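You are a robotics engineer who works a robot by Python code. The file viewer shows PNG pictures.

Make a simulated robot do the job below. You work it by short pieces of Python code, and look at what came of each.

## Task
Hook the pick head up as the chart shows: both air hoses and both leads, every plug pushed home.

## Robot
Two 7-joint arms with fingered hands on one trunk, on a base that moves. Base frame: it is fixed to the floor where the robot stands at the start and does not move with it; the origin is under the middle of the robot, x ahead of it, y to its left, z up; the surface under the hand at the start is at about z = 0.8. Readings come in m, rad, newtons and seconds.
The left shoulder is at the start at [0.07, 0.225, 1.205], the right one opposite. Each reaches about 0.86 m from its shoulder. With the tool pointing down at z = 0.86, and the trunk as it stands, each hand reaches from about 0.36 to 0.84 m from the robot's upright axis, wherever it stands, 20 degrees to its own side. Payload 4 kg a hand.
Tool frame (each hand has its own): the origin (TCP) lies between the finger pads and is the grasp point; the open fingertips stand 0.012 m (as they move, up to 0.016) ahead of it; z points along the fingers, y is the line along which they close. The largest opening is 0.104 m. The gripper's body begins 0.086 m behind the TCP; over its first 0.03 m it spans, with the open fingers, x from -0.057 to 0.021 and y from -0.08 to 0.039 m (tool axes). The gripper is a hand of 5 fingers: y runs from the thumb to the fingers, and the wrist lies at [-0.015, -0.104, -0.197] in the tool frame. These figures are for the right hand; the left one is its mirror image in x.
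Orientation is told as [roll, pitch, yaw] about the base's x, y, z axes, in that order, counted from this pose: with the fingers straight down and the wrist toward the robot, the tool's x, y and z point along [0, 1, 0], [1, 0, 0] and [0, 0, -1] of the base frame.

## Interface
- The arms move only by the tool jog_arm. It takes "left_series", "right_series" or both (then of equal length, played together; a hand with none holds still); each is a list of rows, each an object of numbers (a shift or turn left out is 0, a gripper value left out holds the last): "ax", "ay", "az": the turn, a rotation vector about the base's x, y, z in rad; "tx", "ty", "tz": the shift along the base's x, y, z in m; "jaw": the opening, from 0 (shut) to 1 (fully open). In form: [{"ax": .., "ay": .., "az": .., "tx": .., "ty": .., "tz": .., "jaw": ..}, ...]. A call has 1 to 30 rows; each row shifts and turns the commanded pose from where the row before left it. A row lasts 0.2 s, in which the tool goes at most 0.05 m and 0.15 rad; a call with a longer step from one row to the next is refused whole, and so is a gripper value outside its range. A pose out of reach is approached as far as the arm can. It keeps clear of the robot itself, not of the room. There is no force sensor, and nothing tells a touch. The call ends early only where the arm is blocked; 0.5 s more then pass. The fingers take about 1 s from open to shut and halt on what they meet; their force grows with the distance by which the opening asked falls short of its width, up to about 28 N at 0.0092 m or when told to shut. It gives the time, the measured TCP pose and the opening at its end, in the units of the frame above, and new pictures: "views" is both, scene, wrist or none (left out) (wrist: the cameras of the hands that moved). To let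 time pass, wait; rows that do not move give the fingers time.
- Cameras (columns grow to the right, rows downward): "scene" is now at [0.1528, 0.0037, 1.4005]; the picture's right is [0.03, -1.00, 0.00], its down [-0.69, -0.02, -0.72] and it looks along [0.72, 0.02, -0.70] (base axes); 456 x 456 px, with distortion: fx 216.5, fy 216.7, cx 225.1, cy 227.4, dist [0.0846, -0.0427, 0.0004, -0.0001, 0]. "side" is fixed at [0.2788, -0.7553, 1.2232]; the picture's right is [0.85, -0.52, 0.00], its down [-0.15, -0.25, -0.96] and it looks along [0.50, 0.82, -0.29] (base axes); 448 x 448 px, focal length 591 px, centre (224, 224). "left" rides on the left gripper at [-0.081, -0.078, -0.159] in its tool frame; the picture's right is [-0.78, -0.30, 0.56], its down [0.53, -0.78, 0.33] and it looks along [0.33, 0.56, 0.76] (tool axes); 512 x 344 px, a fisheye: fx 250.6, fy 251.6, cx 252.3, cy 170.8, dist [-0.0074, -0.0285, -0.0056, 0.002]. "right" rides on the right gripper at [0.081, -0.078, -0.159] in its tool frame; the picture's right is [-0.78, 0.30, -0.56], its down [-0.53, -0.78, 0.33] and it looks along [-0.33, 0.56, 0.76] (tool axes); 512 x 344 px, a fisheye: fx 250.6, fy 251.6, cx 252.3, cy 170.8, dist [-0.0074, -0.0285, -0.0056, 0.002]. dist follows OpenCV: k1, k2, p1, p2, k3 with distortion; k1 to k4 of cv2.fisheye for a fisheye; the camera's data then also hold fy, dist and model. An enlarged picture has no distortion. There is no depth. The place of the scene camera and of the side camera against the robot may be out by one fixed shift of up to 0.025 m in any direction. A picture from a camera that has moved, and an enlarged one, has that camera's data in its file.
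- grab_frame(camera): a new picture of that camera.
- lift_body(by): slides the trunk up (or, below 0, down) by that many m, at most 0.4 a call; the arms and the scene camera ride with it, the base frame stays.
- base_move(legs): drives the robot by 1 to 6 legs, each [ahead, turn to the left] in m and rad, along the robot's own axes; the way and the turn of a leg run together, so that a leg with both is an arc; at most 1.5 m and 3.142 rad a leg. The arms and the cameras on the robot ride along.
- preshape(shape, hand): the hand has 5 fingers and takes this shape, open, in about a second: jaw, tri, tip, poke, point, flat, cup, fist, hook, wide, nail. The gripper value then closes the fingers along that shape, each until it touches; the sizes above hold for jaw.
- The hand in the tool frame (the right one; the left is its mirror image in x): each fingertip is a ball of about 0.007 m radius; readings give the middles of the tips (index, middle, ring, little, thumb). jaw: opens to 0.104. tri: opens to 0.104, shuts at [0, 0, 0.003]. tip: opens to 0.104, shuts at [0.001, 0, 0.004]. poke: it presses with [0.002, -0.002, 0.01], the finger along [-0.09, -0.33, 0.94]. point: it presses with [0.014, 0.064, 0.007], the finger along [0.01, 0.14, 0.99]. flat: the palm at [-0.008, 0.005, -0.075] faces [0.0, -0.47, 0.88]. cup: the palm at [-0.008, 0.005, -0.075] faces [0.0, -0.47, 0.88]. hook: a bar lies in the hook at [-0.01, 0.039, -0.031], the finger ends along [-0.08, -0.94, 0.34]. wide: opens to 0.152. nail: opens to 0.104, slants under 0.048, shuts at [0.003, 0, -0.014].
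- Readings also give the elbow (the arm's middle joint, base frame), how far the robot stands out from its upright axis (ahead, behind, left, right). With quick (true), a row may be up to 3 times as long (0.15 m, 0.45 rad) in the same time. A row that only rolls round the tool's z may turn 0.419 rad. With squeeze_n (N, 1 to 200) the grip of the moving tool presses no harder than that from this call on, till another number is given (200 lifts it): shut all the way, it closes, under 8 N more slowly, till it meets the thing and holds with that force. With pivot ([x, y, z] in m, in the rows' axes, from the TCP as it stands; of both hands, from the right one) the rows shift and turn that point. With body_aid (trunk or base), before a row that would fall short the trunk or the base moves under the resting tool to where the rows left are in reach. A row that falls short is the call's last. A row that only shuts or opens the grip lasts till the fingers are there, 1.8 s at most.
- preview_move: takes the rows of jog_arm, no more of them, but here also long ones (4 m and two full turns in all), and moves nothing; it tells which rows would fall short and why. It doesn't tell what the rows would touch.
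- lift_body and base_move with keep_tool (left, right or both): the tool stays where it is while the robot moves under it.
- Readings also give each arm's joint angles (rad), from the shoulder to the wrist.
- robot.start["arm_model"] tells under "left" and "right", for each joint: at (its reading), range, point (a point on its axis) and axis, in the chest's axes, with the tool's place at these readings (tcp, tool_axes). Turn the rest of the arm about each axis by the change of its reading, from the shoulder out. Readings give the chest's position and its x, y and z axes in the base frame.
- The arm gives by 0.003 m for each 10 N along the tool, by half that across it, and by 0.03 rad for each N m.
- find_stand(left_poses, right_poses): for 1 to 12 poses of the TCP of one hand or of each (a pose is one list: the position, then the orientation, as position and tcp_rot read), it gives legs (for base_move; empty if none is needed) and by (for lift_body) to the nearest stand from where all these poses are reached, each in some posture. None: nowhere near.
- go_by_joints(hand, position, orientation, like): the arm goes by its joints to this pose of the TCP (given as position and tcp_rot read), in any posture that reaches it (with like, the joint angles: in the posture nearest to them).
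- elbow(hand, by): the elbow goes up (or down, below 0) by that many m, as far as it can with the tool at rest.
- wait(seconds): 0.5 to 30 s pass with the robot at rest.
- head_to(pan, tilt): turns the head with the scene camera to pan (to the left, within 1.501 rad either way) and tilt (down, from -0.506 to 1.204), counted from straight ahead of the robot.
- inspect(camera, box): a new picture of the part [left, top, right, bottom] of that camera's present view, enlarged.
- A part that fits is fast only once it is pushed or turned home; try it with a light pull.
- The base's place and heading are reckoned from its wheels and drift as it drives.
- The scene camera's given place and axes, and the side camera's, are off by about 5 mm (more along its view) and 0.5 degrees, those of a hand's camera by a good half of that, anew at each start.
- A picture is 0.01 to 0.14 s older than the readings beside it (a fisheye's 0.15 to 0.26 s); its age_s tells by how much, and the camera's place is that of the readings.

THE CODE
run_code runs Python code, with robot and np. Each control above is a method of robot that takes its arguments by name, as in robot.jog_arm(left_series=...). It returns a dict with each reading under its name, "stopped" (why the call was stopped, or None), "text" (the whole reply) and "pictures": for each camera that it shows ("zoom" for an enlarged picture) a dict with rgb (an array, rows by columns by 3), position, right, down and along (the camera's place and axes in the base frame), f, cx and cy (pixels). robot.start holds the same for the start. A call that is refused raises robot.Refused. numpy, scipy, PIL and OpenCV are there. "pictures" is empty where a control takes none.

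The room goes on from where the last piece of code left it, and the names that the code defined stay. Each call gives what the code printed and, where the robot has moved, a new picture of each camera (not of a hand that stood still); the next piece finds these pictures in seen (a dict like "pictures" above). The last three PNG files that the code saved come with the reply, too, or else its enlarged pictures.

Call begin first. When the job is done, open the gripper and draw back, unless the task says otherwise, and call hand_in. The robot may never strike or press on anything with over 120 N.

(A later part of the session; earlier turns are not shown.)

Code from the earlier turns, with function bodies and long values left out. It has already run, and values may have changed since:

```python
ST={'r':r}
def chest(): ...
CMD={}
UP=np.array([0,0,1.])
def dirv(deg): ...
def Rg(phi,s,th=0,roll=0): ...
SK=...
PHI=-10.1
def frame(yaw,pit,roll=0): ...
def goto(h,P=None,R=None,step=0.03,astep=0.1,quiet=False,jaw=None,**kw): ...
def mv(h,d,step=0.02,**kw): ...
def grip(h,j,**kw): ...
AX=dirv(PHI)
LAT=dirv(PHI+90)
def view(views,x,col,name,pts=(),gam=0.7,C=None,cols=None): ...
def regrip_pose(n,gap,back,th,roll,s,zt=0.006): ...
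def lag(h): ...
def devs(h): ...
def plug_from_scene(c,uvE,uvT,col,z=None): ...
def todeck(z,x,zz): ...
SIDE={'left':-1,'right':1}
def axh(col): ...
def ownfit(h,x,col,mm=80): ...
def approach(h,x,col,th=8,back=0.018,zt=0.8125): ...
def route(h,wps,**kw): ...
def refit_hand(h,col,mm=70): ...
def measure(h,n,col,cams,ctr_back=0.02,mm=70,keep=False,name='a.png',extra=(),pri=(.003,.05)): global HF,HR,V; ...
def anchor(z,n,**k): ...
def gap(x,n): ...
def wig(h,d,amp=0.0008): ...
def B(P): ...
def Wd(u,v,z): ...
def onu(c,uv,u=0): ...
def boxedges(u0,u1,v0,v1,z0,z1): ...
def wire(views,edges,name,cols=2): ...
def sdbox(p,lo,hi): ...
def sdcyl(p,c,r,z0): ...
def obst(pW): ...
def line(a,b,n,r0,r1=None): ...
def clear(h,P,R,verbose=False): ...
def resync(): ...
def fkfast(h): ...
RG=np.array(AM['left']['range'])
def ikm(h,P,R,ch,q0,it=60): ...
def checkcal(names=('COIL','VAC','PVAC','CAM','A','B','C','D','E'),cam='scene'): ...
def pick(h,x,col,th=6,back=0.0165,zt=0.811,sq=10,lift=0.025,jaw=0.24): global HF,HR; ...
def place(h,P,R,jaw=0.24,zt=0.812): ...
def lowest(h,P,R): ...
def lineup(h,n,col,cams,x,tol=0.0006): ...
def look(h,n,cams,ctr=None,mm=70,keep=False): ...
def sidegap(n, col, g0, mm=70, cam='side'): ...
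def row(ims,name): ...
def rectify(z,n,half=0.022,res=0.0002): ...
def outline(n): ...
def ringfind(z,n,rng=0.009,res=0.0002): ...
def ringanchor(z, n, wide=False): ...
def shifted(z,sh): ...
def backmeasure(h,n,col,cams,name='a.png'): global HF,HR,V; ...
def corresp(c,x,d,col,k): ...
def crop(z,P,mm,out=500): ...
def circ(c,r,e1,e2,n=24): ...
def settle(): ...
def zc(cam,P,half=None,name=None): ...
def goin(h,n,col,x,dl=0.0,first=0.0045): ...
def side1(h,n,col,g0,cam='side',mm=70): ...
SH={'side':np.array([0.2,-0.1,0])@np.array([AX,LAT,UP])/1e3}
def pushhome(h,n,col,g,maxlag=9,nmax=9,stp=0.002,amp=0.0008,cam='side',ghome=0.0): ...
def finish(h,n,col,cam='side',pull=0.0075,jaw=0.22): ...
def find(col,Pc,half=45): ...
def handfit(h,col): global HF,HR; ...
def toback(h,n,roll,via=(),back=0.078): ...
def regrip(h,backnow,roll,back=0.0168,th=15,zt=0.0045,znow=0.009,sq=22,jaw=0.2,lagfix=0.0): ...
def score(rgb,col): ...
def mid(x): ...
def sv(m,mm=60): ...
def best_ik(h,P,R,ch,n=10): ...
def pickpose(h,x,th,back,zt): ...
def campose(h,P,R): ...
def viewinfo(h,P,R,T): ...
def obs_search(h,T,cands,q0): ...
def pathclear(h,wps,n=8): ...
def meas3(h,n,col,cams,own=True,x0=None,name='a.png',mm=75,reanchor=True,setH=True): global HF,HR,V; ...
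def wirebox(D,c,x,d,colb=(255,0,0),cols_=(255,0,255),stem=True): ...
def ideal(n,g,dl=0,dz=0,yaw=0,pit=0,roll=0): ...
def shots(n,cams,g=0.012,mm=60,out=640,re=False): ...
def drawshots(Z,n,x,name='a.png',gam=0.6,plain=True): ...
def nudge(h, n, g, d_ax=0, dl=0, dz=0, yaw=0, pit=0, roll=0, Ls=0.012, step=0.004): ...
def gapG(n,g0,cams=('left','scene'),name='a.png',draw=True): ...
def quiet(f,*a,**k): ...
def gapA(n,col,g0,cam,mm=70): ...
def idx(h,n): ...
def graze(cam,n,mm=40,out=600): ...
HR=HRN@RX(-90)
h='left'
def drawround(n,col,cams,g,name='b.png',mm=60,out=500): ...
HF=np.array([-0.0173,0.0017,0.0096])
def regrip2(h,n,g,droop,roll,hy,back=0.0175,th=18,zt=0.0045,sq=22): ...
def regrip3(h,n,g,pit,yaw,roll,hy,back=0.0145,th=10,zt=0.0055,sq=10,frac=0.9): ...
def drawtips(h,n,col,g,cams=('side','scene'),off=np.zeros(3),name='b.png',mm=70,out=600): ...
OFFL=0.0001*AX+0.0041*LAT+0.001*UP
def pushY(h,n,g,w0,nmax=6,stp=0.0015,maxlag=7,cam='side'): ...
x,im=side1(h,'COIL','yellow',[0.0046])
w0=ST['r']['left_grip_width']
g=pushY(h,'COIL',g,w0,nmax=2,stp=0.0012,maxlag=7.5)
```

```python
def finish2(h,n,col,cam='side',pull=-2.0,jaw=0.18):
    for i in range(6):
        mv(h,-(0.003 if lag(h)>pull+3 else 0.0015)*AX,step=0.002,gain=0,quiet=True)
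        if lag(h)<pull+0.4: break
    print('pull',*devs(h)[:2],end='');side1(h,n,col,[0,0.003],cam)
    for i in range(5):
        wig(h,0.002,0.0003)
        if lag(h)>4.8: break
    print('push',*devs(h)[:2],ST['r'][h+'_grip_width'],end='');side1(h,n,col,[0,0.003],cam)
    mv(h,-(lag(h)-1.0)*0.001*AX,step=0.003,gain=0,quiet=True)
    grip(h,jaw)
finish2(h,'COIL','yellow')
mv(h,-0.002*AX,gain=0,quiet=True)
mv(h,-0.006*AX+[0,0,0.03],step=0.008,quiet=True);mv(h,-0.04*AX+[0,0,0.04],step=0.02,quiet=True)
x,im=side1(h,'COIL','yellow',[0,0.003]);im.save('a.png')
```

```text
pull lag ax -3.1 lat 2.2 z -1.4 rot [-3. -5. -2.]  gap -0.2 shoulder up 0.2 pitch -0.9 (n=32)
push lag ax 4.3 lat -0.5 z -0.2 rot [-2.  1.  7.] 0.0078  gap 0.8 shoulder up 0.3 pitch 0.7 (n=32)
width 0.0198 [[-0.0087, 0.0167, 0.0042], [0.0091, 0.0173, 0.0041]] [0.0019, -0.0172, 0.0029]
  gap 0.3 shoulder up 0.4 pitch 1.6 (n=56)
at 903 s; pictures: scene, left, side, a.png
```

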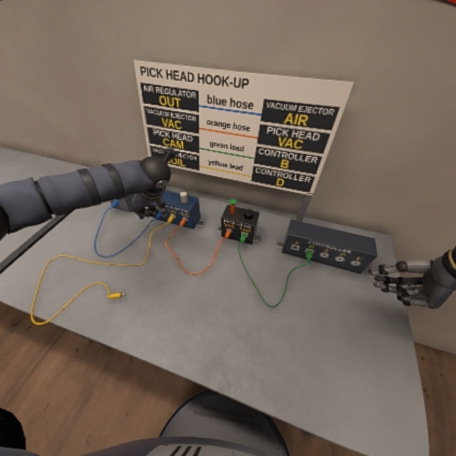

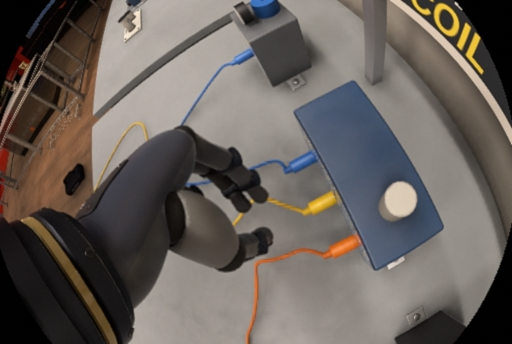

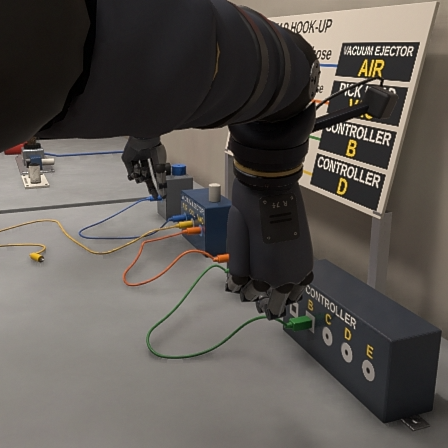

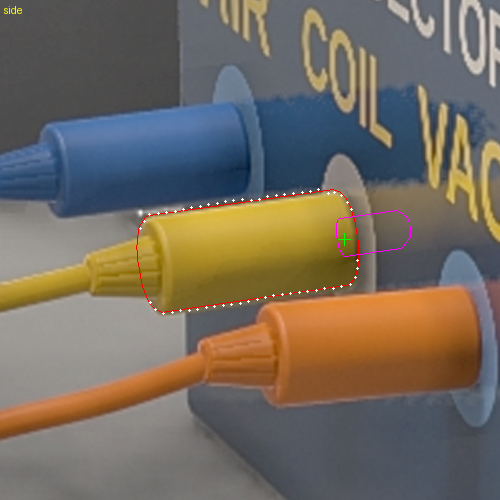

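```python
P,R=CMD[h];pc,_=campose(h,P,R);print(B(pc))
mv(h,(-0.006-B(pc)[0])*AX,step=0.01,quiet=True)
ims=[graze('left',n,mm=36,out=500) for n in['AIR','COIL','VAC']];row(ims,'a.png')
```

```text
[-0.0127  0.001   1.1051]
at 904 s; pictures: scene, left, side, a.png
```

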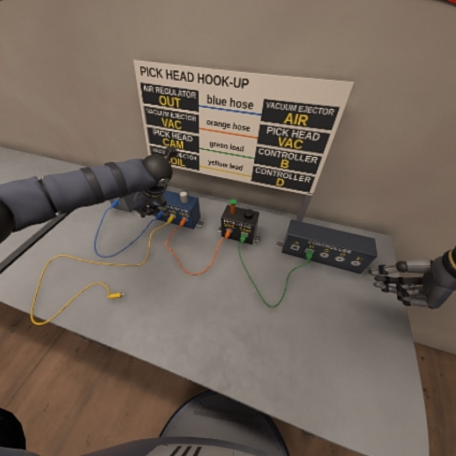

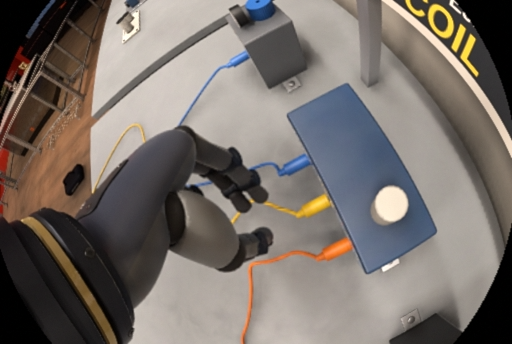

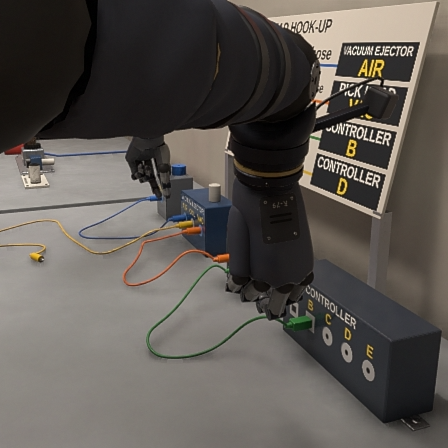

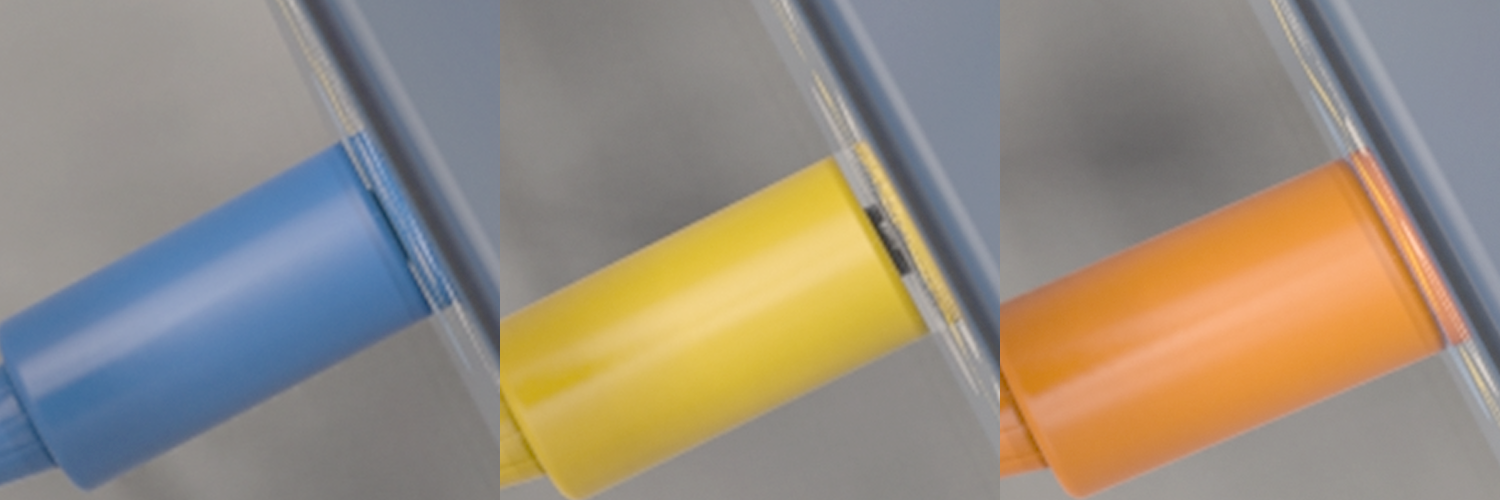

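```python
def descend(h,n,g,roll,hy,back=0.0172,th=10,zt=0.0052,pit=0,yaw=0):
    d=frame(np.radians(PHI+yaw),np.radians(pit))[:,0];G=SK[n]+0.0015*AX-(g+0.0015+back)*d
    R1=Rg(PHI+yaw,SIDE[h],th+pit,roll);P1=G-R1@np.array([0,hy,zt])
    route(h,[(P1-0.006*AX+0.035*UP,R1)],step=0.02)
    goto(h,P1-0.002*AX+0.012*UP,R1,step=0.008,gain=0,quiet=True);goto(h,P1,R1,step=0.004,gain=0,quiet=True);print(*devs(h)[:2])
descend(h,'COIL',0.0003,-10,0.0012)
drawtips(h,'COIL','yellow',0.0003,off=OFFL,name='a.png')
```

```text
left P [0.8305, 0.2878, 0.8875] rpy [-10.1  10.1  80.2] w 0.0198 q [1.222, 0.581, -1.508, 1.182, 0.853, -1.438, 2.182] elb [0.5116, 0.3877, 1.1676]
lag ax 0.0 lat 0.6 z -0.4 rot [-1. -1. -2.]
tips behind shoulder / lat / up (mm): [[8.9, 19.2, 1.2], [26.4, 19.3, -1.9], [19.7, -14.2, 6.5]]
at 908 s; pictures: scene, left, side, a.png
```

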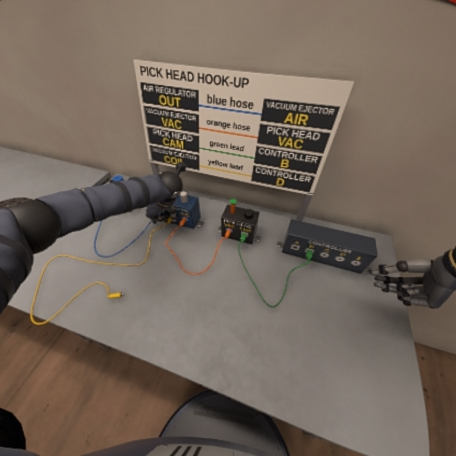

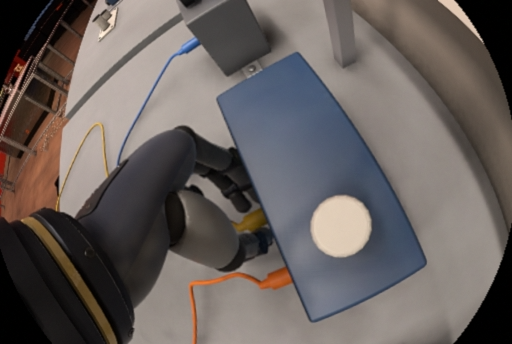

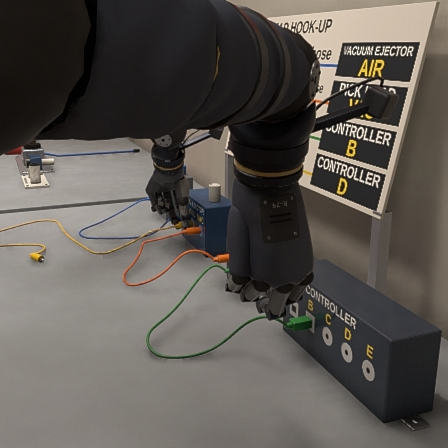

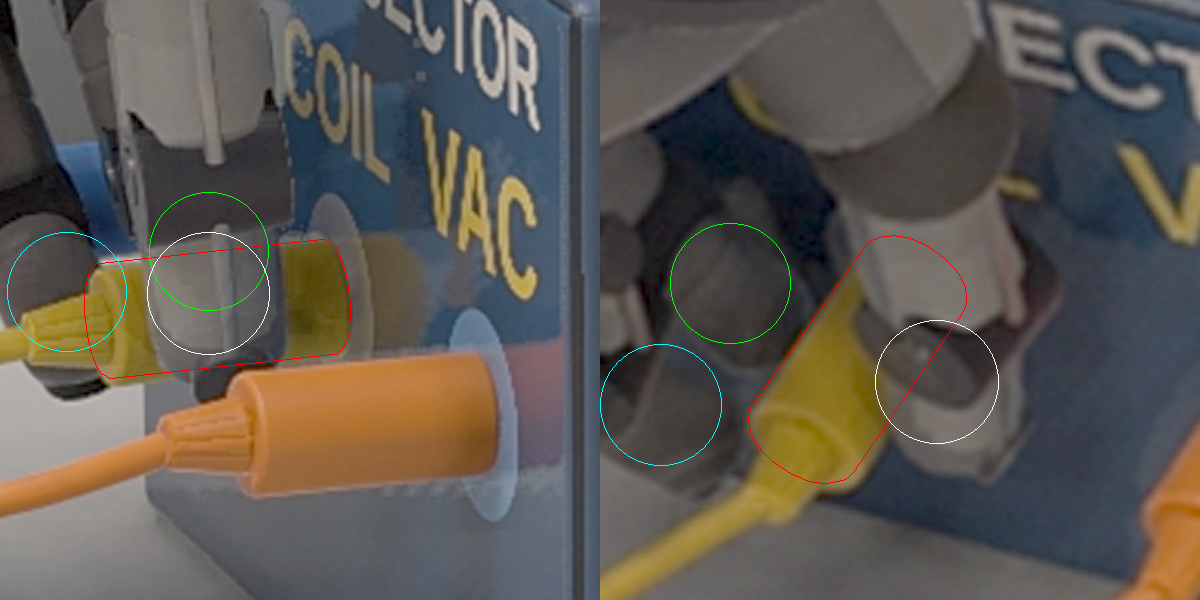

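```python
mv(h,0.0011*AX-0.0007*LAT,gain=0,quiet=True)
grip(h,0.0,squeeze_n=10);grip(h,0.0,squeeze_n=20);w0=ST['r']['left_grip_width'];print(*devs(h)[:2])
g=0.0003
for i in range(5):
    wig(h,0.0016,0.0005);w=ST['r'][h+'_grip_width'];print(*devs(h)[:2],w,idx(h,'COIL'),end=' ')
    x,im=side1(h,'COIL','yellow',[g]);g=gap(x,'COIL')
    if lag(h)>6.5 or w<w0-0.0022 or abs(np.degrees(x[4]))>3.5: break
drawtips(h,'COIL','yellow',g,off=OFFL,name='a.png')
```

```text
width 0.0099 [[-0.0095, 0.0118, 0.0034], [0.0083, 0.0118, 0.0037]] [0.0002, -0.0127, 0.0033]
width 0.0089 [[-0.0095, 0.0118, 0.0034], [0.0092, 0.0103, 0.0037]] [0.0001, -0.012, 0.0026]
lag ax 1.0 lat 0.5 z 0.6 rot [-1. -3. -1.]
lag ax 2.3 lat -0.8 z 0.2 rot [-2. -1.  1.] 0.0085 -8.9   gap 0.6 shoulder up 0.3 pitch 2.8 (n=31)
lag ax 3.6 lat -1.0 z 0.2 rot [-0.  3.  1.] 0.0084 -8.5   gap 0.6 shoulder up 0.3 pitch 2.6 (n=32)
lag ax 3.7 lat -0.7 z 1.3 rot [0. 4. 1.] 0.0084 -7.0   gap 0.3 shoulder up 0.1 pitch 1.9 (n=33)
lag ax 4.8 lat 0.0 z 1.0 rot [-2.  4. -1.] 0.0085 -8.0   gap -0.1 shoulder up 0.1 pitch -0.2 (n=32)
lag ax 6.6 lat -1.6 z -0.6 rot [1. 6. 3.] 0.0083 -7.8   gap -0.2 shoulder up 0.0 pitch -0.8 (n=31)
tips behind shoulder / lat / up (mm): [[7.9, 14.1, 1.6], [23.4, 14.0, 0.7], [16.3, -7.5, 7.7]]
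at 920 s; pictures: scene, left, side, a.png
```

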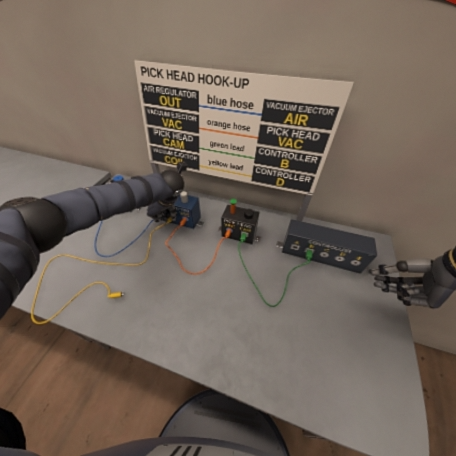

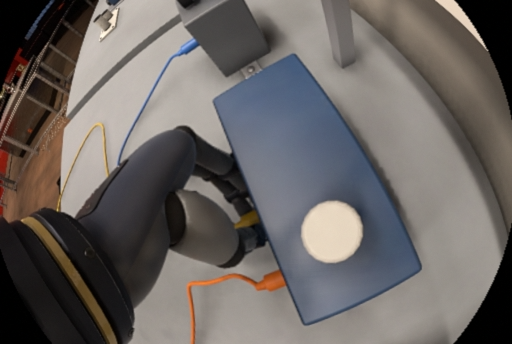

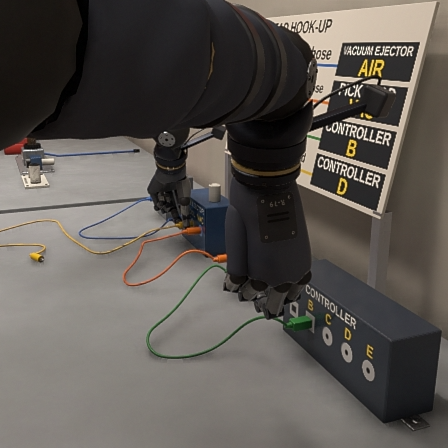

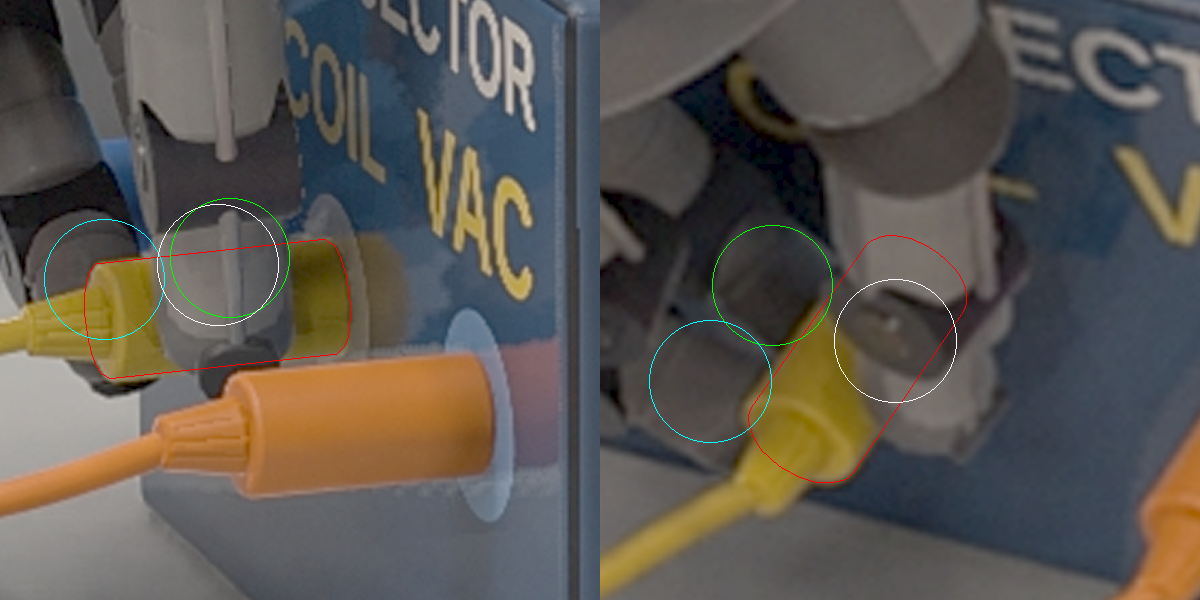

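```python
mv(h,-0.001*LAT,gain=0,quiet=True)
for i in range(2):
    wig(h,0.0008,0.0005);w=ST['r'][h+'_grip_width'];print(*devs(h)[:2],w,idx(h,'COIL'),end=' ')
    x,im=side1(h,'COIL','yellow',[g]);g=gap(x,'COIL')
    if lag(h)>7.8 or w<w0-0.0022: break
mv(h,-(lag(h)-2.5)*0.001*AX,step=0.003,gain=0,quiet=True)
grip(h,0.18)
mv(h,-0.003*AX,gain=0,quiet=True)
mv(h,-0.006*AX+[0,0,0.03],step=0.008,quiet=True)
P,R=CMD[h];pc,_=campose(h,P,R)
mv(h,(-0.006-B(pc)[0])*AX+0.02*UP,step=0.015,quiet=True)
x,im=side1(h,'COIL','yellow',[0]);x,im=side1(h,'AIR','blue',[0]);x,im=side1(h,'VAC','orange',[0])
ims=[graze('left',n,mm=36,out=500) for n in['AIR','COIL','VAC']];row(ims,'a.png')
```

```text
lag ax 5.3 lat -1.4 z -0.3 rot [1. 6. 3.] 0.0084 -5.8   gap -0.4 shoulder up 0.1 pitch 0.1 (n=31)
lag ax 6.1 lat -1.4 z -0.4 rot [1. 6. 3.] 0.0084 -5.8   gap -0.4 shoulder up 0.2 pitch 0.4 (n=34)
width 0.0197 [[-0.0076, 0.0146, 0.0039], [0.0088, 0.0147, 0.0031]] [0.0015, -0.017, 0.0031]
  gap -0.6 shoulder up 0.4 pitch -0.5 (n=54)
  gap -0.4 shoulder up -0.1 pitch 0.5 (n=53)
  gap -0.6 shoulder up 0.2 pitch -0.5 (n=54)
at 930 s; pictures: scene, left, side, a.png
```

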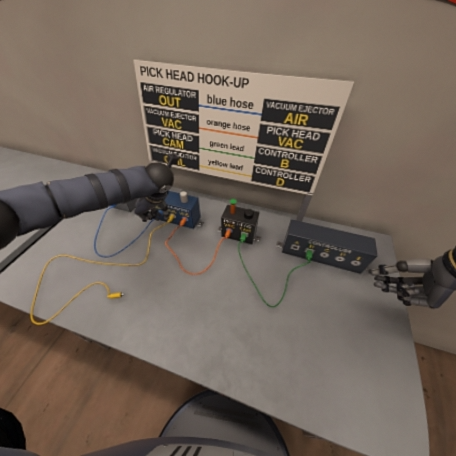

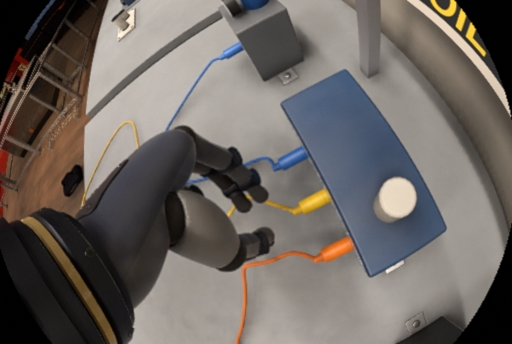

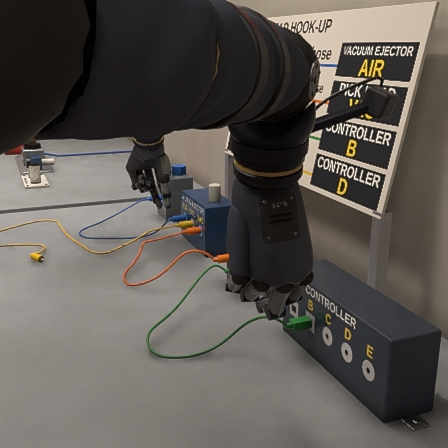

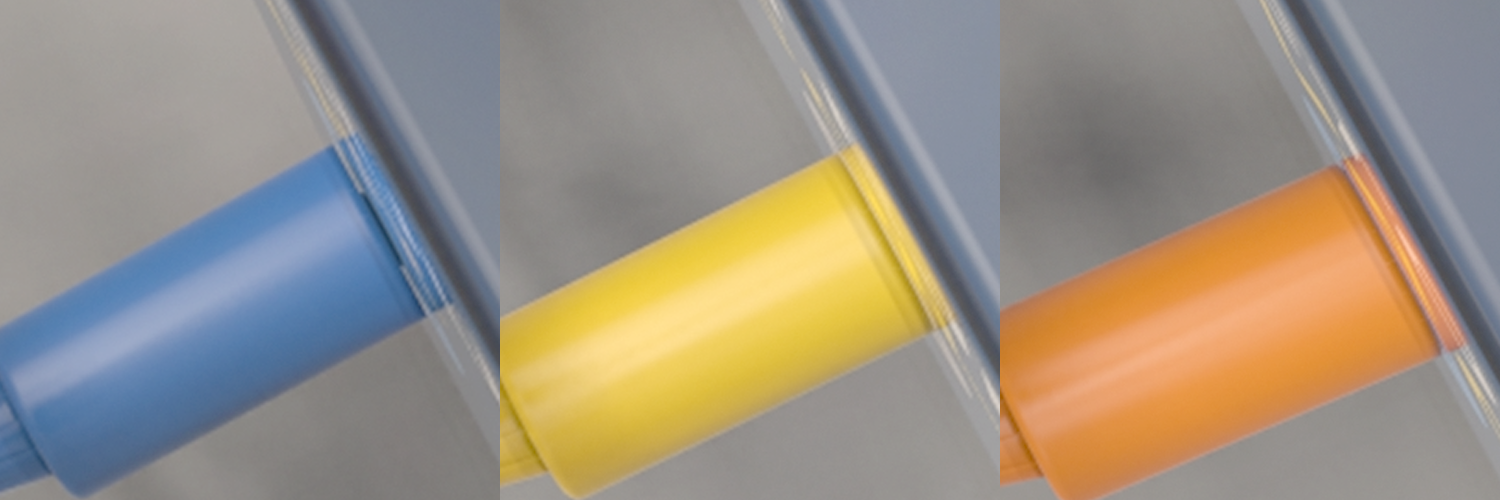

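```python
descend(h,'AIR',-0.0002,-10,0.0018,back=0.0163)
SH['scene']=quiet(ringanchor,zc('scene',SK['D']),'D')[0]*0+SH['scene']
drawtips(h,'AIR','blue',-0.0002,off=OFFL,name='a.png')
```

```text
left P [0.8404, 0.337, 0.8863] rpy [-9.9 10.2 79.8] w 0.0197 q [1.225, 0.628, -1.503, 1.1, 0.874, -1.36, 2.068] elb [0.5058, 0.3995, 1.173]
lag ax 0.5 lat 0.7 z -0.6 rot [-1.  1.  0.]
tips behind shoulder / lat / up (mm): [[7.8, 16.8, 2.0], [24.7, 18.2, -1.2], [16.9, -16.0, 7.6]]
at 934 s; pictures: scene, left, side, a.png
```

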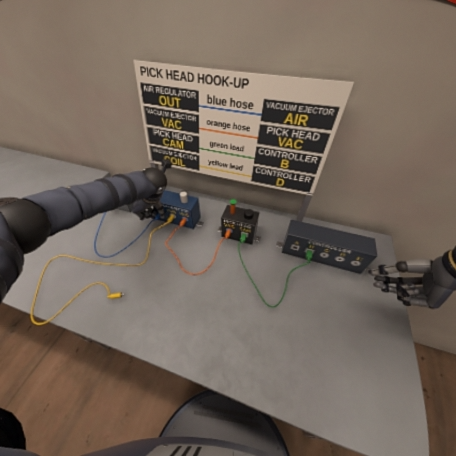

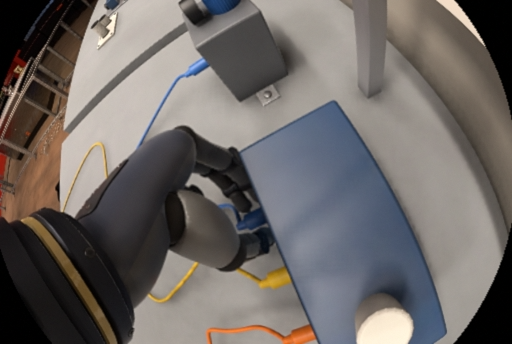

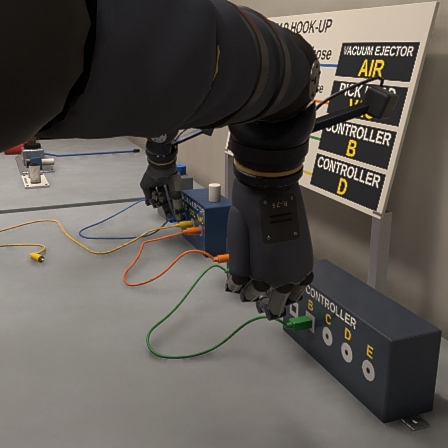

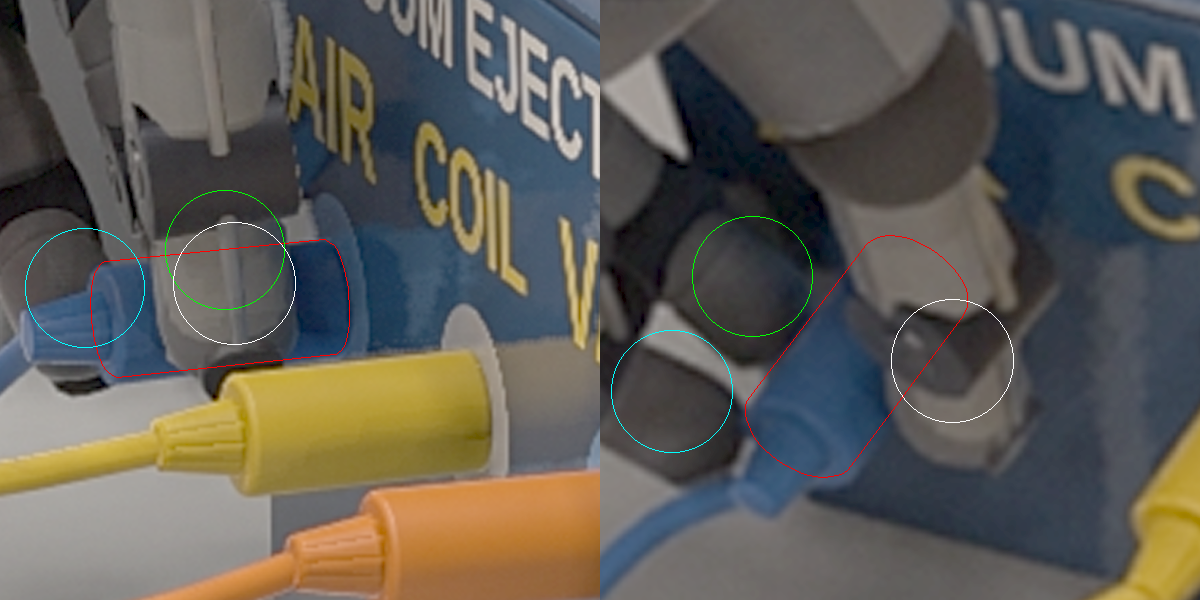

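```python
def seat(h,n,col,nmax=7,maxlag=6.8,sq=20,cam='side'):
    grip(h,0.0,squeeze_n=10);grip(h,0.0,squeeze_n=sq);w0=ST['r'][h+'_grip_width'];print(*devs(h)[:2]);g=0
    for i in range(nmax):
        wig(h,0.0015,0.0005);w=ST['r'][h+'_grip_width'];print(*devs(h)[:2],w,idx(h,n),end=' ')
        x,im=side1(h,n,col,[g],cam);g=gap(x,n)
        if lag(h)>maxlag or w<w0-0.0022 or abs(np.degrees(x[4]))>4: break
def letgo(h,up=0.02):
    mv(h,-max(0,lag(h)-2.5)*0.001*AX,step=0.003,gain=0,quiet=True)
    grip(h,0.18)
    mv(h,-0.003*AX,gain=0,quiet=True)
    mv(h,-0.006*AX+[0,0,0.03],step=0.008,quiet=True)
    P,R=CMD[h];pc,_=campose(h,P,R)
    mv(h,(-0.006-B(pc)[0])*AX+up*UP,step=0.015,quiet=True)
seat(h,'AIR','blue')
letgo(h)
ims=[graze('left',n,mm=36,out=500) for n in['AIR','COIL','VAC']];row(ims,'a.png')
```

```text
width 0.0108 [[-0.0093, 0.0109, 0.0035], [0.0076, 0.0113, 0.0028]] [0.0, -0.0133, 0.0016]
width 0.0079 [[-0.0085, 0.0099, 0.0046], [0.0076, 0.0113, 0.0028]] [-0.0001, -0.0131, 0.0027]
lag ax 0.6 lat 0.8 z -0.6 rot [-1.  1.  1.]
lag ax 1.6 lat 0.4 z -0.4 rot [1. 0. 1.] 0.0078 -8.0   gap -0.4 shoulder up -0.3 pitch 0.0 (n=35)
lag ax 3.3 lat -0.5 z 0.0 rot [1. 2. 1.] 0.0072 -8.1   gap -0.4 shoulder up -0.4 pitch -0.5 (n=35)
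lag ax 2.2 lat 0.9 z 0.1 rot [1. 2. 0.] 0.0078 -7.5   gap -0.8 shoulder up -0.3 pitch -0.4 (n=34)
lag ax 3.4 lat 0.3 z 0.2 rot [-2.  5. -0.] 0.0076 -7.0   gap -0.7 shoulder up -0.3 pitch -0.7 (n=35)
lag ax 5.5 lat 0.8 z -1.0 rot [0. 4. 1.] 0.0076 -7.6   gap -0.7 shoulder up -0.3 pitch -0.5 (n=36)
lag ax 7.1 lat 0.0 z -1.3 rot [0. 4. 1.] 0.0076 -7.7   gap -0.7 shoulder up -0.3 pitch -0.6 (n=33)
width 0.0187 [[-0.0086, 0.0159, 0.0043], [0.0094, 0.0149, 0.0038]] [0.0009, -0.0165, 0.0028]
at 953 s; pictures: scene, left, side, a.png
```

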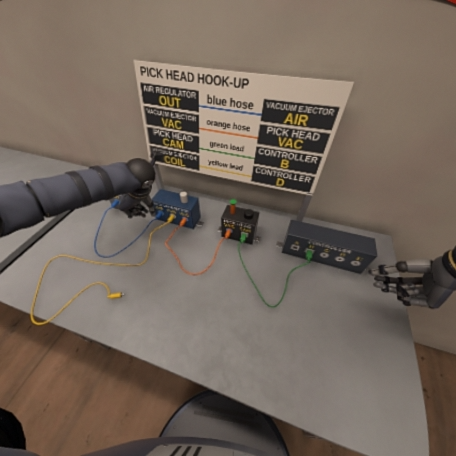

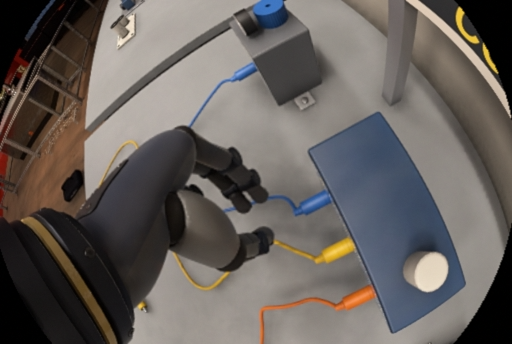

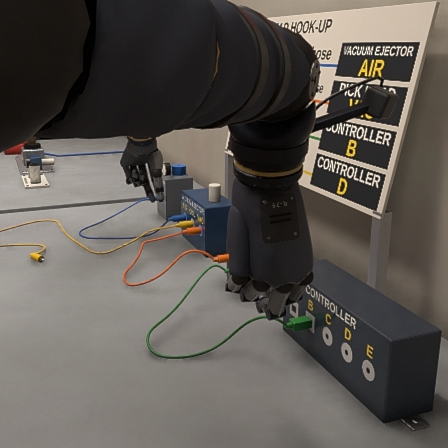

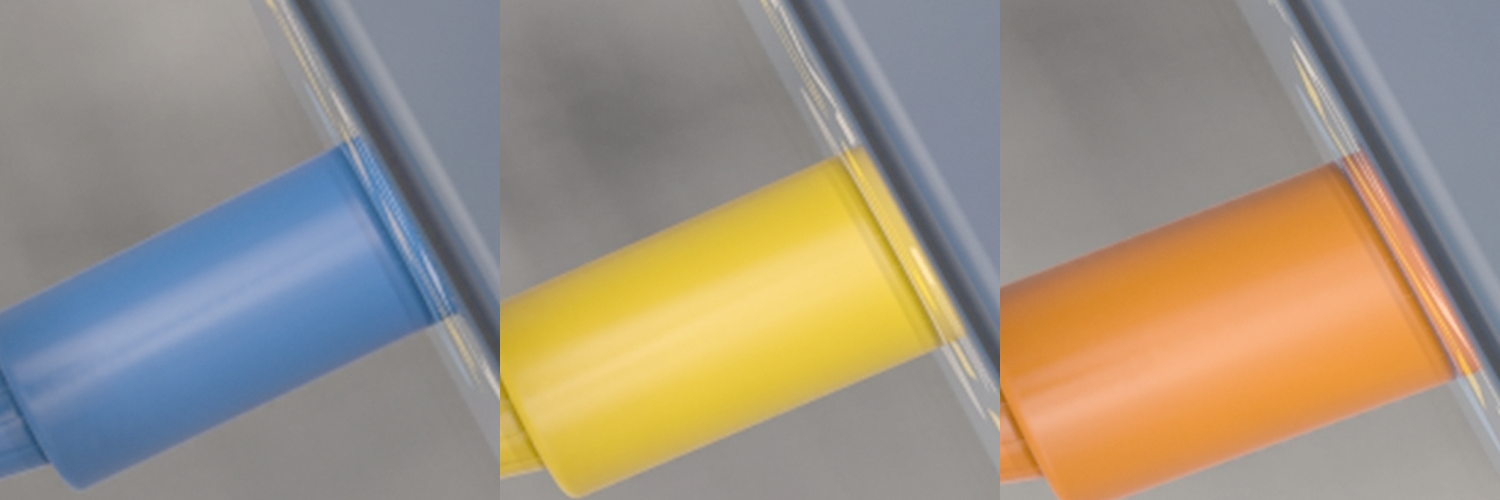

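```python
graze('left','OUT',mm=40,out=500).save('b.png')
z,xs=find('yellow',np.array([0.55,0.37,0.803]),35)
view([z]*len(xs),xs,'yellow','a.png')
ch=chest()
qL=[1.183,1.3,-1.953,1.717,1.066,-0.202,0.464];qR=[1.215,0.438,-2.059,1.855,0.223,-1.349,2.169]
for xy in[(0.52,0.0),(0.55,0.05),(0.50,-0.1),(0.52,0.1),(0.56,-0.02)]:
    for ph in(-10,10,30):
        xx=np.r_[xy,0.8038,np.radians(ph),0,0];s=''
        for hh,q0,rl in(('left',qL,0),('right',qR,0)):
            R=Rg(ph,SIDE[hh],6,rl);P=np.r_[xy,0.812];q,e,m,el=ikm(hh,P,R,ch,q0,80);s+=' | %s e%.3f m%.2f %s el%s'%(hh,e,m,q.round(1),el.round(2))
        print(xy,ph,s)
```

```text
yellow F [0.5538 0.3527 0.8038] yaw -72.9 pitch 0.0 roll -0.0 [-0.3077  0.0639  0.8038] 61
(0.52, 0.0) -10  | left e0.000 m0.04 [-0.1 -0.4 -0.7  1.6 -1.  -1.9  1.9] el[0.23 0.09 0.96] | right e0.038 m0.00 [-0.  -0.4 -0.6  1.5 -1.  -2.   2.2] el[ 0.25 -0.09  0.97]
(0.52, 0.0) 10  | left e0.035 m0.00 [-0.  -0.4 -0.6  1.5 -1.  -2.   2.2] el[0.25 0.08 0.97] | right e0.055 m0.00 [ 0.8  0.  -1.7  1.6  0.7 -2.   3. ] el[ 0.48 -0.21  1.04]
(0.52, 0.0) 30  | left e0.094 m0.00 [ 0.  -0.4 -0.5  1.4 -1.  -2.   2.4] el[0.27 0.09 0.97] | right e0.000 m0.00 [ 1.   0.  -1.9  1.7  0.7 -2.   2.9] el[ 0.51 -0.22  1.07]
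(0.55, 0.05) -10  | left e0.000 m0.10 [-0.1 -0.3 -0.6  1.7 -1.  -1.9  1.8] el[0.24 0.12 0.95] | right e0.052 m0.00 [ 0.2 -0.4 -0.7  1.2 -0.7 -2.   2.4] el[ 0.32 -0.09  0.98]
(0.55, 0.05) 10  | left e0.005 m0.00 [-0.  -0.4 -0.5  1.6 -1.  -2.   2. ] el[0.26 0.09 0.97] | right e0.018 m0.00 [ 0.9 -0.2 -1.7  1.4  0.7 -2.   3. ] el[ 0.49 -0.16  1.06]
(0.55, 0.05) 30  | left e0.067 m0.00 [ 0.1 -0.4 -0.3  1.5 -1.  -2.   2.3] el[0.29 0.09 0.97] | right e0.000 m0.07 [ 1.  -0.1 -1.9  1.5  0.7 -1.9  2.8] el[ 0.51 -0.17  1.09]
(0.5, -0.1) -10  | left e0.047 m0.00 [ 0.  -0.4 -0.9  1.3 -0.9 -2.   2.2] el[0.27 0.08 0.97] | right e0.000 m0.04 [-0.2 -0.4 -0.5  1.8 -1.1 -2.   1.9] el[ 0.2  -0.1   0.96]
(0.5, -0.1) 10  | left e0.101 m0.00 [ 0.1 -0.4 -0.8  1.2 -0.8 -2.   2.4] el[0.28 0.08 0.97] | right e0.062 m0.00 [ 0.8  0.3 -1.7  1.9  0.6 -2.   3. ] el[ 0.47 -0.31  1.04]
(0.5, -0.1) 30  | left e0.138 m0.00 [ 0.2 -0.4 -0.6  1.1 -0.7 -2.   2.8] el[0.31 0.08 0.97] | right e0.010 m0.00 [ 0.9  0.4 -1.9  2.   0.5 -2.   2.9] el[ 0.48 -0.32  1.06]
(0.52, 0.1) -10  | left e0.000 m0.17 [-0.2 -0.2 -0.5  1.9 -1.  -1.8  1.7] el[0.19 0.14 0.95] | right e0.075 m0.00 [ 0.3 -0.4 -0.9  1.1 -0.5 -2.   2.6] el[ 0.33 -0.08  0.98]
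(0.52, 0.1) 10  | left e0.000 m0.04 [-0.1 -0.4 -0.4  1.8 -1.1 -2.   1.9] el[0.22 0.1  0.96] | right e0.034 m0.00 [ 0.8 -0.3 -1.7  1.2  0.7 -2.   3. ] el[ 0.46 -0.11  1.05]
(0.52, 0.1) 30  | left e0.039 m0.00 [-0.1 -0.4 -0.3  1.7 -1.1 -2.   2.1] el[0.24 0.09 0.96] | right e0.000 m0.03 [ 0.9 -0.3 -1.9  1.4  0.7 -2.   2.9] el[ 0.49 -0.13  1.07]
(0.56, -0.02) -10  | left e0.000 m0.02 [ 0.1 -0.4 -0.7  1.5 -0.9 -2.   1.9] el[0.28 0.09 0.97] | right e0.104 m0.00 [ 0.6 -0.  -1.3  1.5  0.4 -2.   3. ] el[ 0.44 -0.2   1.  ]
(0.56, -0.02) 10  | left e0.045 m0.00 [ 0.1 -0.4 -0.6  1.3 -0.9 -2.   2.2] el[0.3  0.08 0.97] | right e0.016 m0.00 [ 0.9  0.1 -1.7  1.6  0.7 -2.   3. ] el[ 0.5  -0.23  1.07]
(0.56, -0.02) 30  | left e0.094 m0.00 [ 0.2 -0.4 -0.4  1.2 -0.8 -2.   2.5] el[0.33 0.09 0.98] | right e0.000 m0.08 [ 1.   0.1 -1.9  1.7  0.7 -1.9  2.8] el[ 0.52 -0.24  1.09]
at 953 s; pictures: b.png, a.png
```

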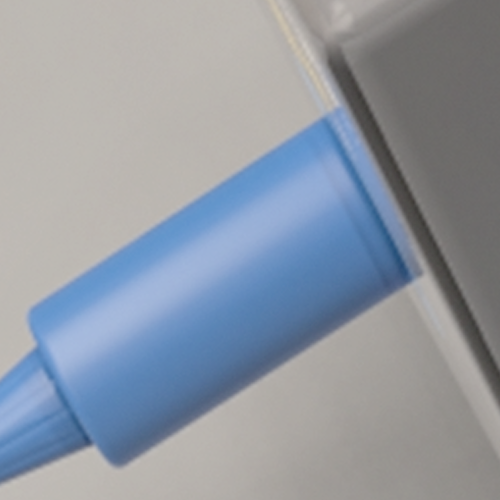

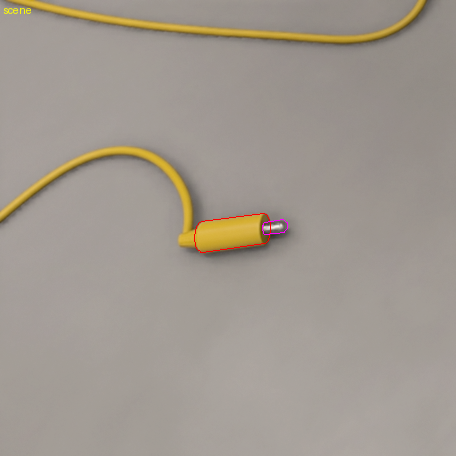

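```python
yN=xs[0].copy()
def chk(hh,P,R,q0,ch=None):
    q,e,m,el=ikm(hh,np.array(P),R,ch or chest(),q0,80);return q,'e%.3f m%.2f %s el%s'%(e,m,q.round(1),el.round(2))
q=qR
print('reverse pick')
for P,ph in[((0.55,0.365,0.812),107),((0.53,0.15,0.86),130),((0.53,0.0,0.86),170),((0.53,-0.05,0.812),200),((0.53,-0.05,0.812),220),((0.53,-0.05,0.812),240)]:
    q,s=chk('right',P,Rg(ph,1,0,0),q);print(P,ph,s)
print('normal pick')
for P in[(0.53,-0.05,0.812),(0.50,-0.15,0.812),(0.55,0.03,0.812)]:
    for ph in(40,50,60,75):
        print(P,ph,chk('right',P,Rg(ph,1,6,0),qR)[1])
print('insert at D')
for roll in(10,25,40,55,70):
    P,R=regrip_pose('D',0,0.017,10,roll,1,0.005);print(roll,chk('right',P,R,[0.775,1.035,-1.379,1.566,2.023,-0.583,1.763])[1],round(lowest('right',P,R),3))
```

```text
reverse pick
(0.55, 0.365, 0.812) 107 e0.213 m0.00 [ 0.7 -0.4 -1.6  0.7  0.1 -1.2  1.3] el[ 0.43 -0.08  1.04]
(0.53, 0.15, 0.86) 130 e0.000 m0.49 [ 0.8  0.1 -1.6  1.8  0.3 -1.3  1. ] el[ 0.48 -0.24  1.04]
(0.53, 0.0, 0.86) 170 e0.000 m0.49 [ 1.   0.6 -1.7  2.   0.9 -0.8  0.1] el[ 0.48 -0.41  1.12]
(0.53, -0.05, 0.812) 200 e0.000 m0.73 [ 1.   0.7 -1.7  1.8  1.6 -0.8 -1. ] el[ 0.47 -0.41  1.12]
(0.53, -0.05, 0.812) 220 e0.000 m0.85 [ 1.   0.6 -1.6  1.7  1.7 -1.  -1.3] el[ 0.49 -0.39  1.11]
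(0.53, -0.05, 0.812) 240 e0.000 m0.77 [ 1.   0.5 -1.7  1.6  1.8 -1.2 -1.6] el[ 0.5  -0.36  1.11]
normal pick
(0.53, -0.05, 0.812) 40 e0.000 m0.08 [ 1.   0.2 -1.9  1.9  0.5 -1.9  2.8] el[ 0.51 -0.28  1.08]
(0.53, -0.05, 0.812) 50 e0.000 m0.14 [ 1.   0.3 -2.   2.   0.4 -1.9  2.6] el[ 0.51 -0.3   1.09]
(0.53, -0.05, 0.812) 60 e0.000 m0.20 [ 1.   0.3 -1.9  2.   0.3 -1.8  2.4] el[ 0.5  -0.32  1.08]
(0.53, -0.05, 0.812) 75 e0.000 m0.35 [ 0.8  0.5 -1.8  2.1  0.1 -1.7  2.1] el[ 0.46 -0.36  1.06]
(0.5, -0.15, 0.812) 40 e0.000 m0.07 [ 0.8  0.6 -1.8  2.2  0.2 -1.9  2.6] el[ 0.44 -0.4   1.07]
(0.5, -0.15, 0.812) 50 e0.000 m0.15 [ 0.7  0.7 -1.7  2.2  0.1 -1.9  2.3] el[ 0.41 -0.42  1.06]
(0.5, -0.15, 0.812) 60 e0.000 m0.27 [ 0.6  0.7 -1.7  2.2 -0.  -1.7  2.2] el[ 0.39 -0.43  1.06]
(0.5, -0.15, 0.812) 75 e0.000 m0.24 [ 0.7  0.8 -1.7  2.3 -0.1 -1.5  2. ] el[ 0.38 -0.46  1.08]
(0.55, 0.03, 0.812) 40 e0.000 m0.12 [ 1.  -0.  -1.9  1.7  0.6 -1.9  2.7] el[ 0.52 -0.2   1.09]
(0.55, 0.03, 0.812) 50 e0.000 m0.18 [ 1.   0.  -2.   1.7  0.6 -1.8  2.6] el[ 0.52 -0.22  1.1 ]
(0.55, 0.03, 0.812) 60 e0.000 m0.23 [ 1.   0.1 -1.9  1.8  0.4 -1.8  2.5] el[ 0.52 -0.24  1.09]
(0.55, 0.03, 0.812) 75 e0.000 m0.34 [ 0.9  0.2 -1.9  1.9  0.2 -1.7  2.1] el[ 0.5  -0.28  1.07]
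insert at D
10 e0.000 m0.32 [ 1.1  0.7 -1.5  1.5  0.8 -1.6  2.7] el[ 0.48 -0.42  1.14] 0.036
25 e0.000 m0.39 [ 1.   0.8 -1.4  1.5  1.  -1.4  2.6] el[ 0.45 -0.45  1.15] 0.031
40 e0.000 m0.49 [ 1.1  0.9 -1.5  1.5  1.2 -1.1  2.5] el[ 0.43 -0.48  1.17] 0.027
55 e0.000 m0.74 [ 1.1  1.  -1.5  1.5  1.5 -0.9  2.3] el[ 0.41 -0.5   1.17] 0.023
70 e0.000 m0.88 [ 0.9  1.  -1.3  1.3  1.9 -0.8  1.9] el[ 0.39 -0.5   1.15] 0.02
at 953 s; pictures: none, as the robot has not moved
```

```python
q=ST['r']['left_joint angles']
for P,ph in[((0.68,0.35,0.96),-50),((0.60,0.36,0.93),-110),((0.57,0.36,0.90),-160),((0.56,0.365,0.88),-210),((0.55,0.365,0.86),-253),((0.55,0.365,0.812),-253),((0.55,0.30,0.86),-220),((0.54,0.2,0.86),-180),((0.53,0.05,0.86),-140),((0.53,-0.03,0.86),-115),((0.53,-0.03,0.812),-115)]:
    q,s=chk('left',P,Rg(ph,-1,0,0),q);print(P,ph,s)
print(RG)
```

```text
(0.68, 0.35, 0.96) -50 e0.000 m0.48 [ 1.3  1.2 -1.6  2.   0.7 -1.4  1.7] el[0.39 0.52 1.23]
(0.6, 0.36, 0.93) -110 e0.000 m0.41 [ 1.1  1.6 -1.6  2.1  1.  -0.5  0.4] el[0.26 0.55 1.26]
(0.57, 0.36, 0.9) -160 e0.000 m0.69 [ 1.   1.5 -1.5  1.8  2.1 -0.8 -1.3] el[0.29 0.55 1.24]
(0.56, 0.365, 0.88) -210 e0.000 m0.67 [ 1.   1.2 -1.5  1.6  2.  -1.3 -2. ] el[0.35 0.53 1.2 ]
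(0.55, 0.365, 0.86) -253 e0.000 m0.46 [ 1.3  1.1 -1.8  1.5  1.9 -1.5 -2.4] el[0.41 0.5  1.21]
(0.55, 0.365, 0.812) -253 e0.000 m0.51 [ 1.1  1.  -1.8  1.4  1.8 -1.5 -2.5] el[0.42 0.49 1.18]
(0.55, 0.3, 0.86) -220 e0.000 m0.72 [ 1.1  1.1 -1.6  1.7  2.  -1.3 -1.9] el[0.39 0.51 1.19]
(0.54, 0.2, 0.86) -180 e0.000 m0.53 [ 1.   1.2 -1.6  2.   1.7 -0.7 -1. ] el[0.37 0.52 1.18]
(0.53, 0.05, 0.86) -140 e0.000 m0.30 [ 0.7  0.8 -1.4  2.2  0.4 -1.   0.6] el[0.41 0.44 1.08]
(0.53, -0.03, 0.86) -115 e0.000 m0.39 [ 0.6  0.4 -1.4  2.1  0.1 -1.5  1.1] el[0.42 0.33 1.01]
(0.53, -0.03, 0.812) -115 e0.000 m0.51 [ 0.5  0.4 -1.5  2.   0.  -1.3  1.1] el[0.41 0.34 1.  ]
[[-1.1519  2.9671]
 [-0.4014  2.5656]
 [-2.5656  2.5656]
 [ 0.0349  2.5133]
 [-2.8623  2.8623]
 [-2.0071  2.0071]
 [-3.002   3.002 ]]
at 953 s; pictures: none, as the robot has not moved
```

```python
h='left'
pickpose_n=pickpose
def pickpose_r(h,x,th,back,zt):
    ph=np.degrees(x[3]);R=Rg(ph-180,SIDE[h],th,0);G=x[:3]-back*dirv(ph)-0.008*R[:,2]
    return np.r_[G[:2],zt],R
P,R=CMD[h]
wps=[(P-0.05*AX+0.03*UP,R),(np.array([0.68,0.35,0.96]),Rg(-50,-1,0,0)),(np.array([0.60,0.36,0.93]),Rg(-110,-1,0,0)),(np.array([0.57,0.36,0.90]),Rg(-160,-1,0,0))]
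pathclear(h,wps);route(h,wps)
wps=[(np.array([0.56,0.365,0.88]),Rg(-210,-1,0,0)),pickpose_r(h,yN,0,0.014,0.86)]
route(h,wps)
x1,z=ownfit(h,yN,'yellow');view([z],x1,'yellow','a.png')
```

```text
path clear 0.038 low 0.087
left P [0.5688, 0.3598, 0.9012] rpy [  0.3  -0.2 -70. ] w 0.0196 q [1.119, 1.482, -1.637, 1.827, 2.101, -0.74, -1.283] elb [0.2854, 0.5495, 1.2436]
left P [0.5487, 0.3665, 0.86] rpy [   0.3   -0.2 -162.9] w 0.0196 q [1.244, 1.068, -1.778, 1.536, 1.876, -1.548, -2.442] elb [0.4065, 0.5015, 1.208]
own F [0.5567 0.3501 0.8038] yaw -73.1 pitch -0.0 roll -0.0 51
at 964 s; pictures: scene, left, side, a.png
```

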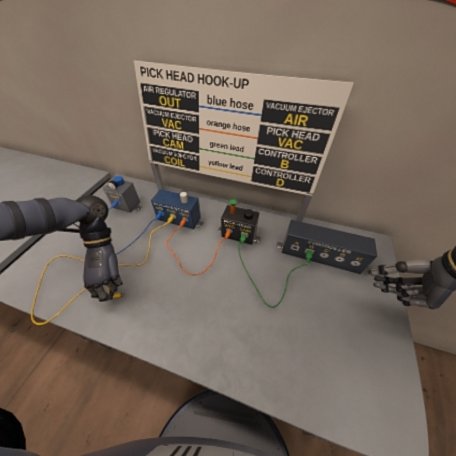

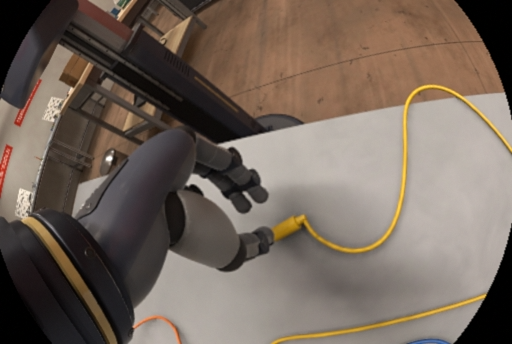

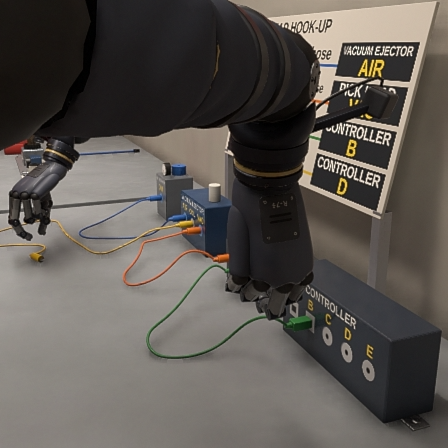

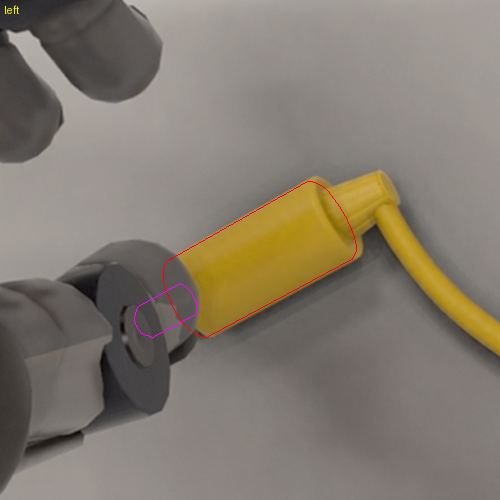

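```python
pickpose=pickpose_r
try:
    pick(h,x1,'yellow',th=0,back=0.014,zt=0.8108,sq=9,lift=0.028)
finally:
    pickpose=pickpose_n
print(HF,HR[:,0])
```

```text
left P [0.5518, 0.3642, 0.85] rpy [  -0.1   -0.1 -163.2] w 0.0196 q [1.237, 1.049, -1.777, 1.518, 1.869, -1.548, -2.44] elb [0.4128, 0.4987, 1.1993]
width 0.0246 [[-0.0092, 0.0207, 0.004], [0.0092, 0.0185, 0.0038]] [0.0005, -0.0199, 0.0028]
own F [0.5569 0.35   0.8038] yaw -72.9 pitch -0.0 roll -0.0 49
own F [0.5566 0.3499 0.8038] yaw -72.7 pitch -0.0 roll 0.0 56
left P [0.5515, 0.3644, 0.8131] rpy [   0.    -0.1 -162.6] w 0.0248 q [1.157, 0.997, -1.775, 1.429, 1.855, -1.487, -2.484] elb [0.4197, 0.4899, 1.181]
own F [0.5565 0.3502 0.8038] yaw -72.7 pitch -0.0 roll 0.0 56
width 0.0091 [[-0.009, 0.0099, 0.0039], [0.0087, 0.0111, 0.0039]] [-0.0004, -0.0148, 0.0028]
lag ax -0.3 lat 0.1 z -2.6 rot [ 0. -1.  2.]
width 0.0078
[0.014 0.    0.009] [ 1.     -0.      0.0002]
at 973 s; pictures: scene, left, side, a.png
```

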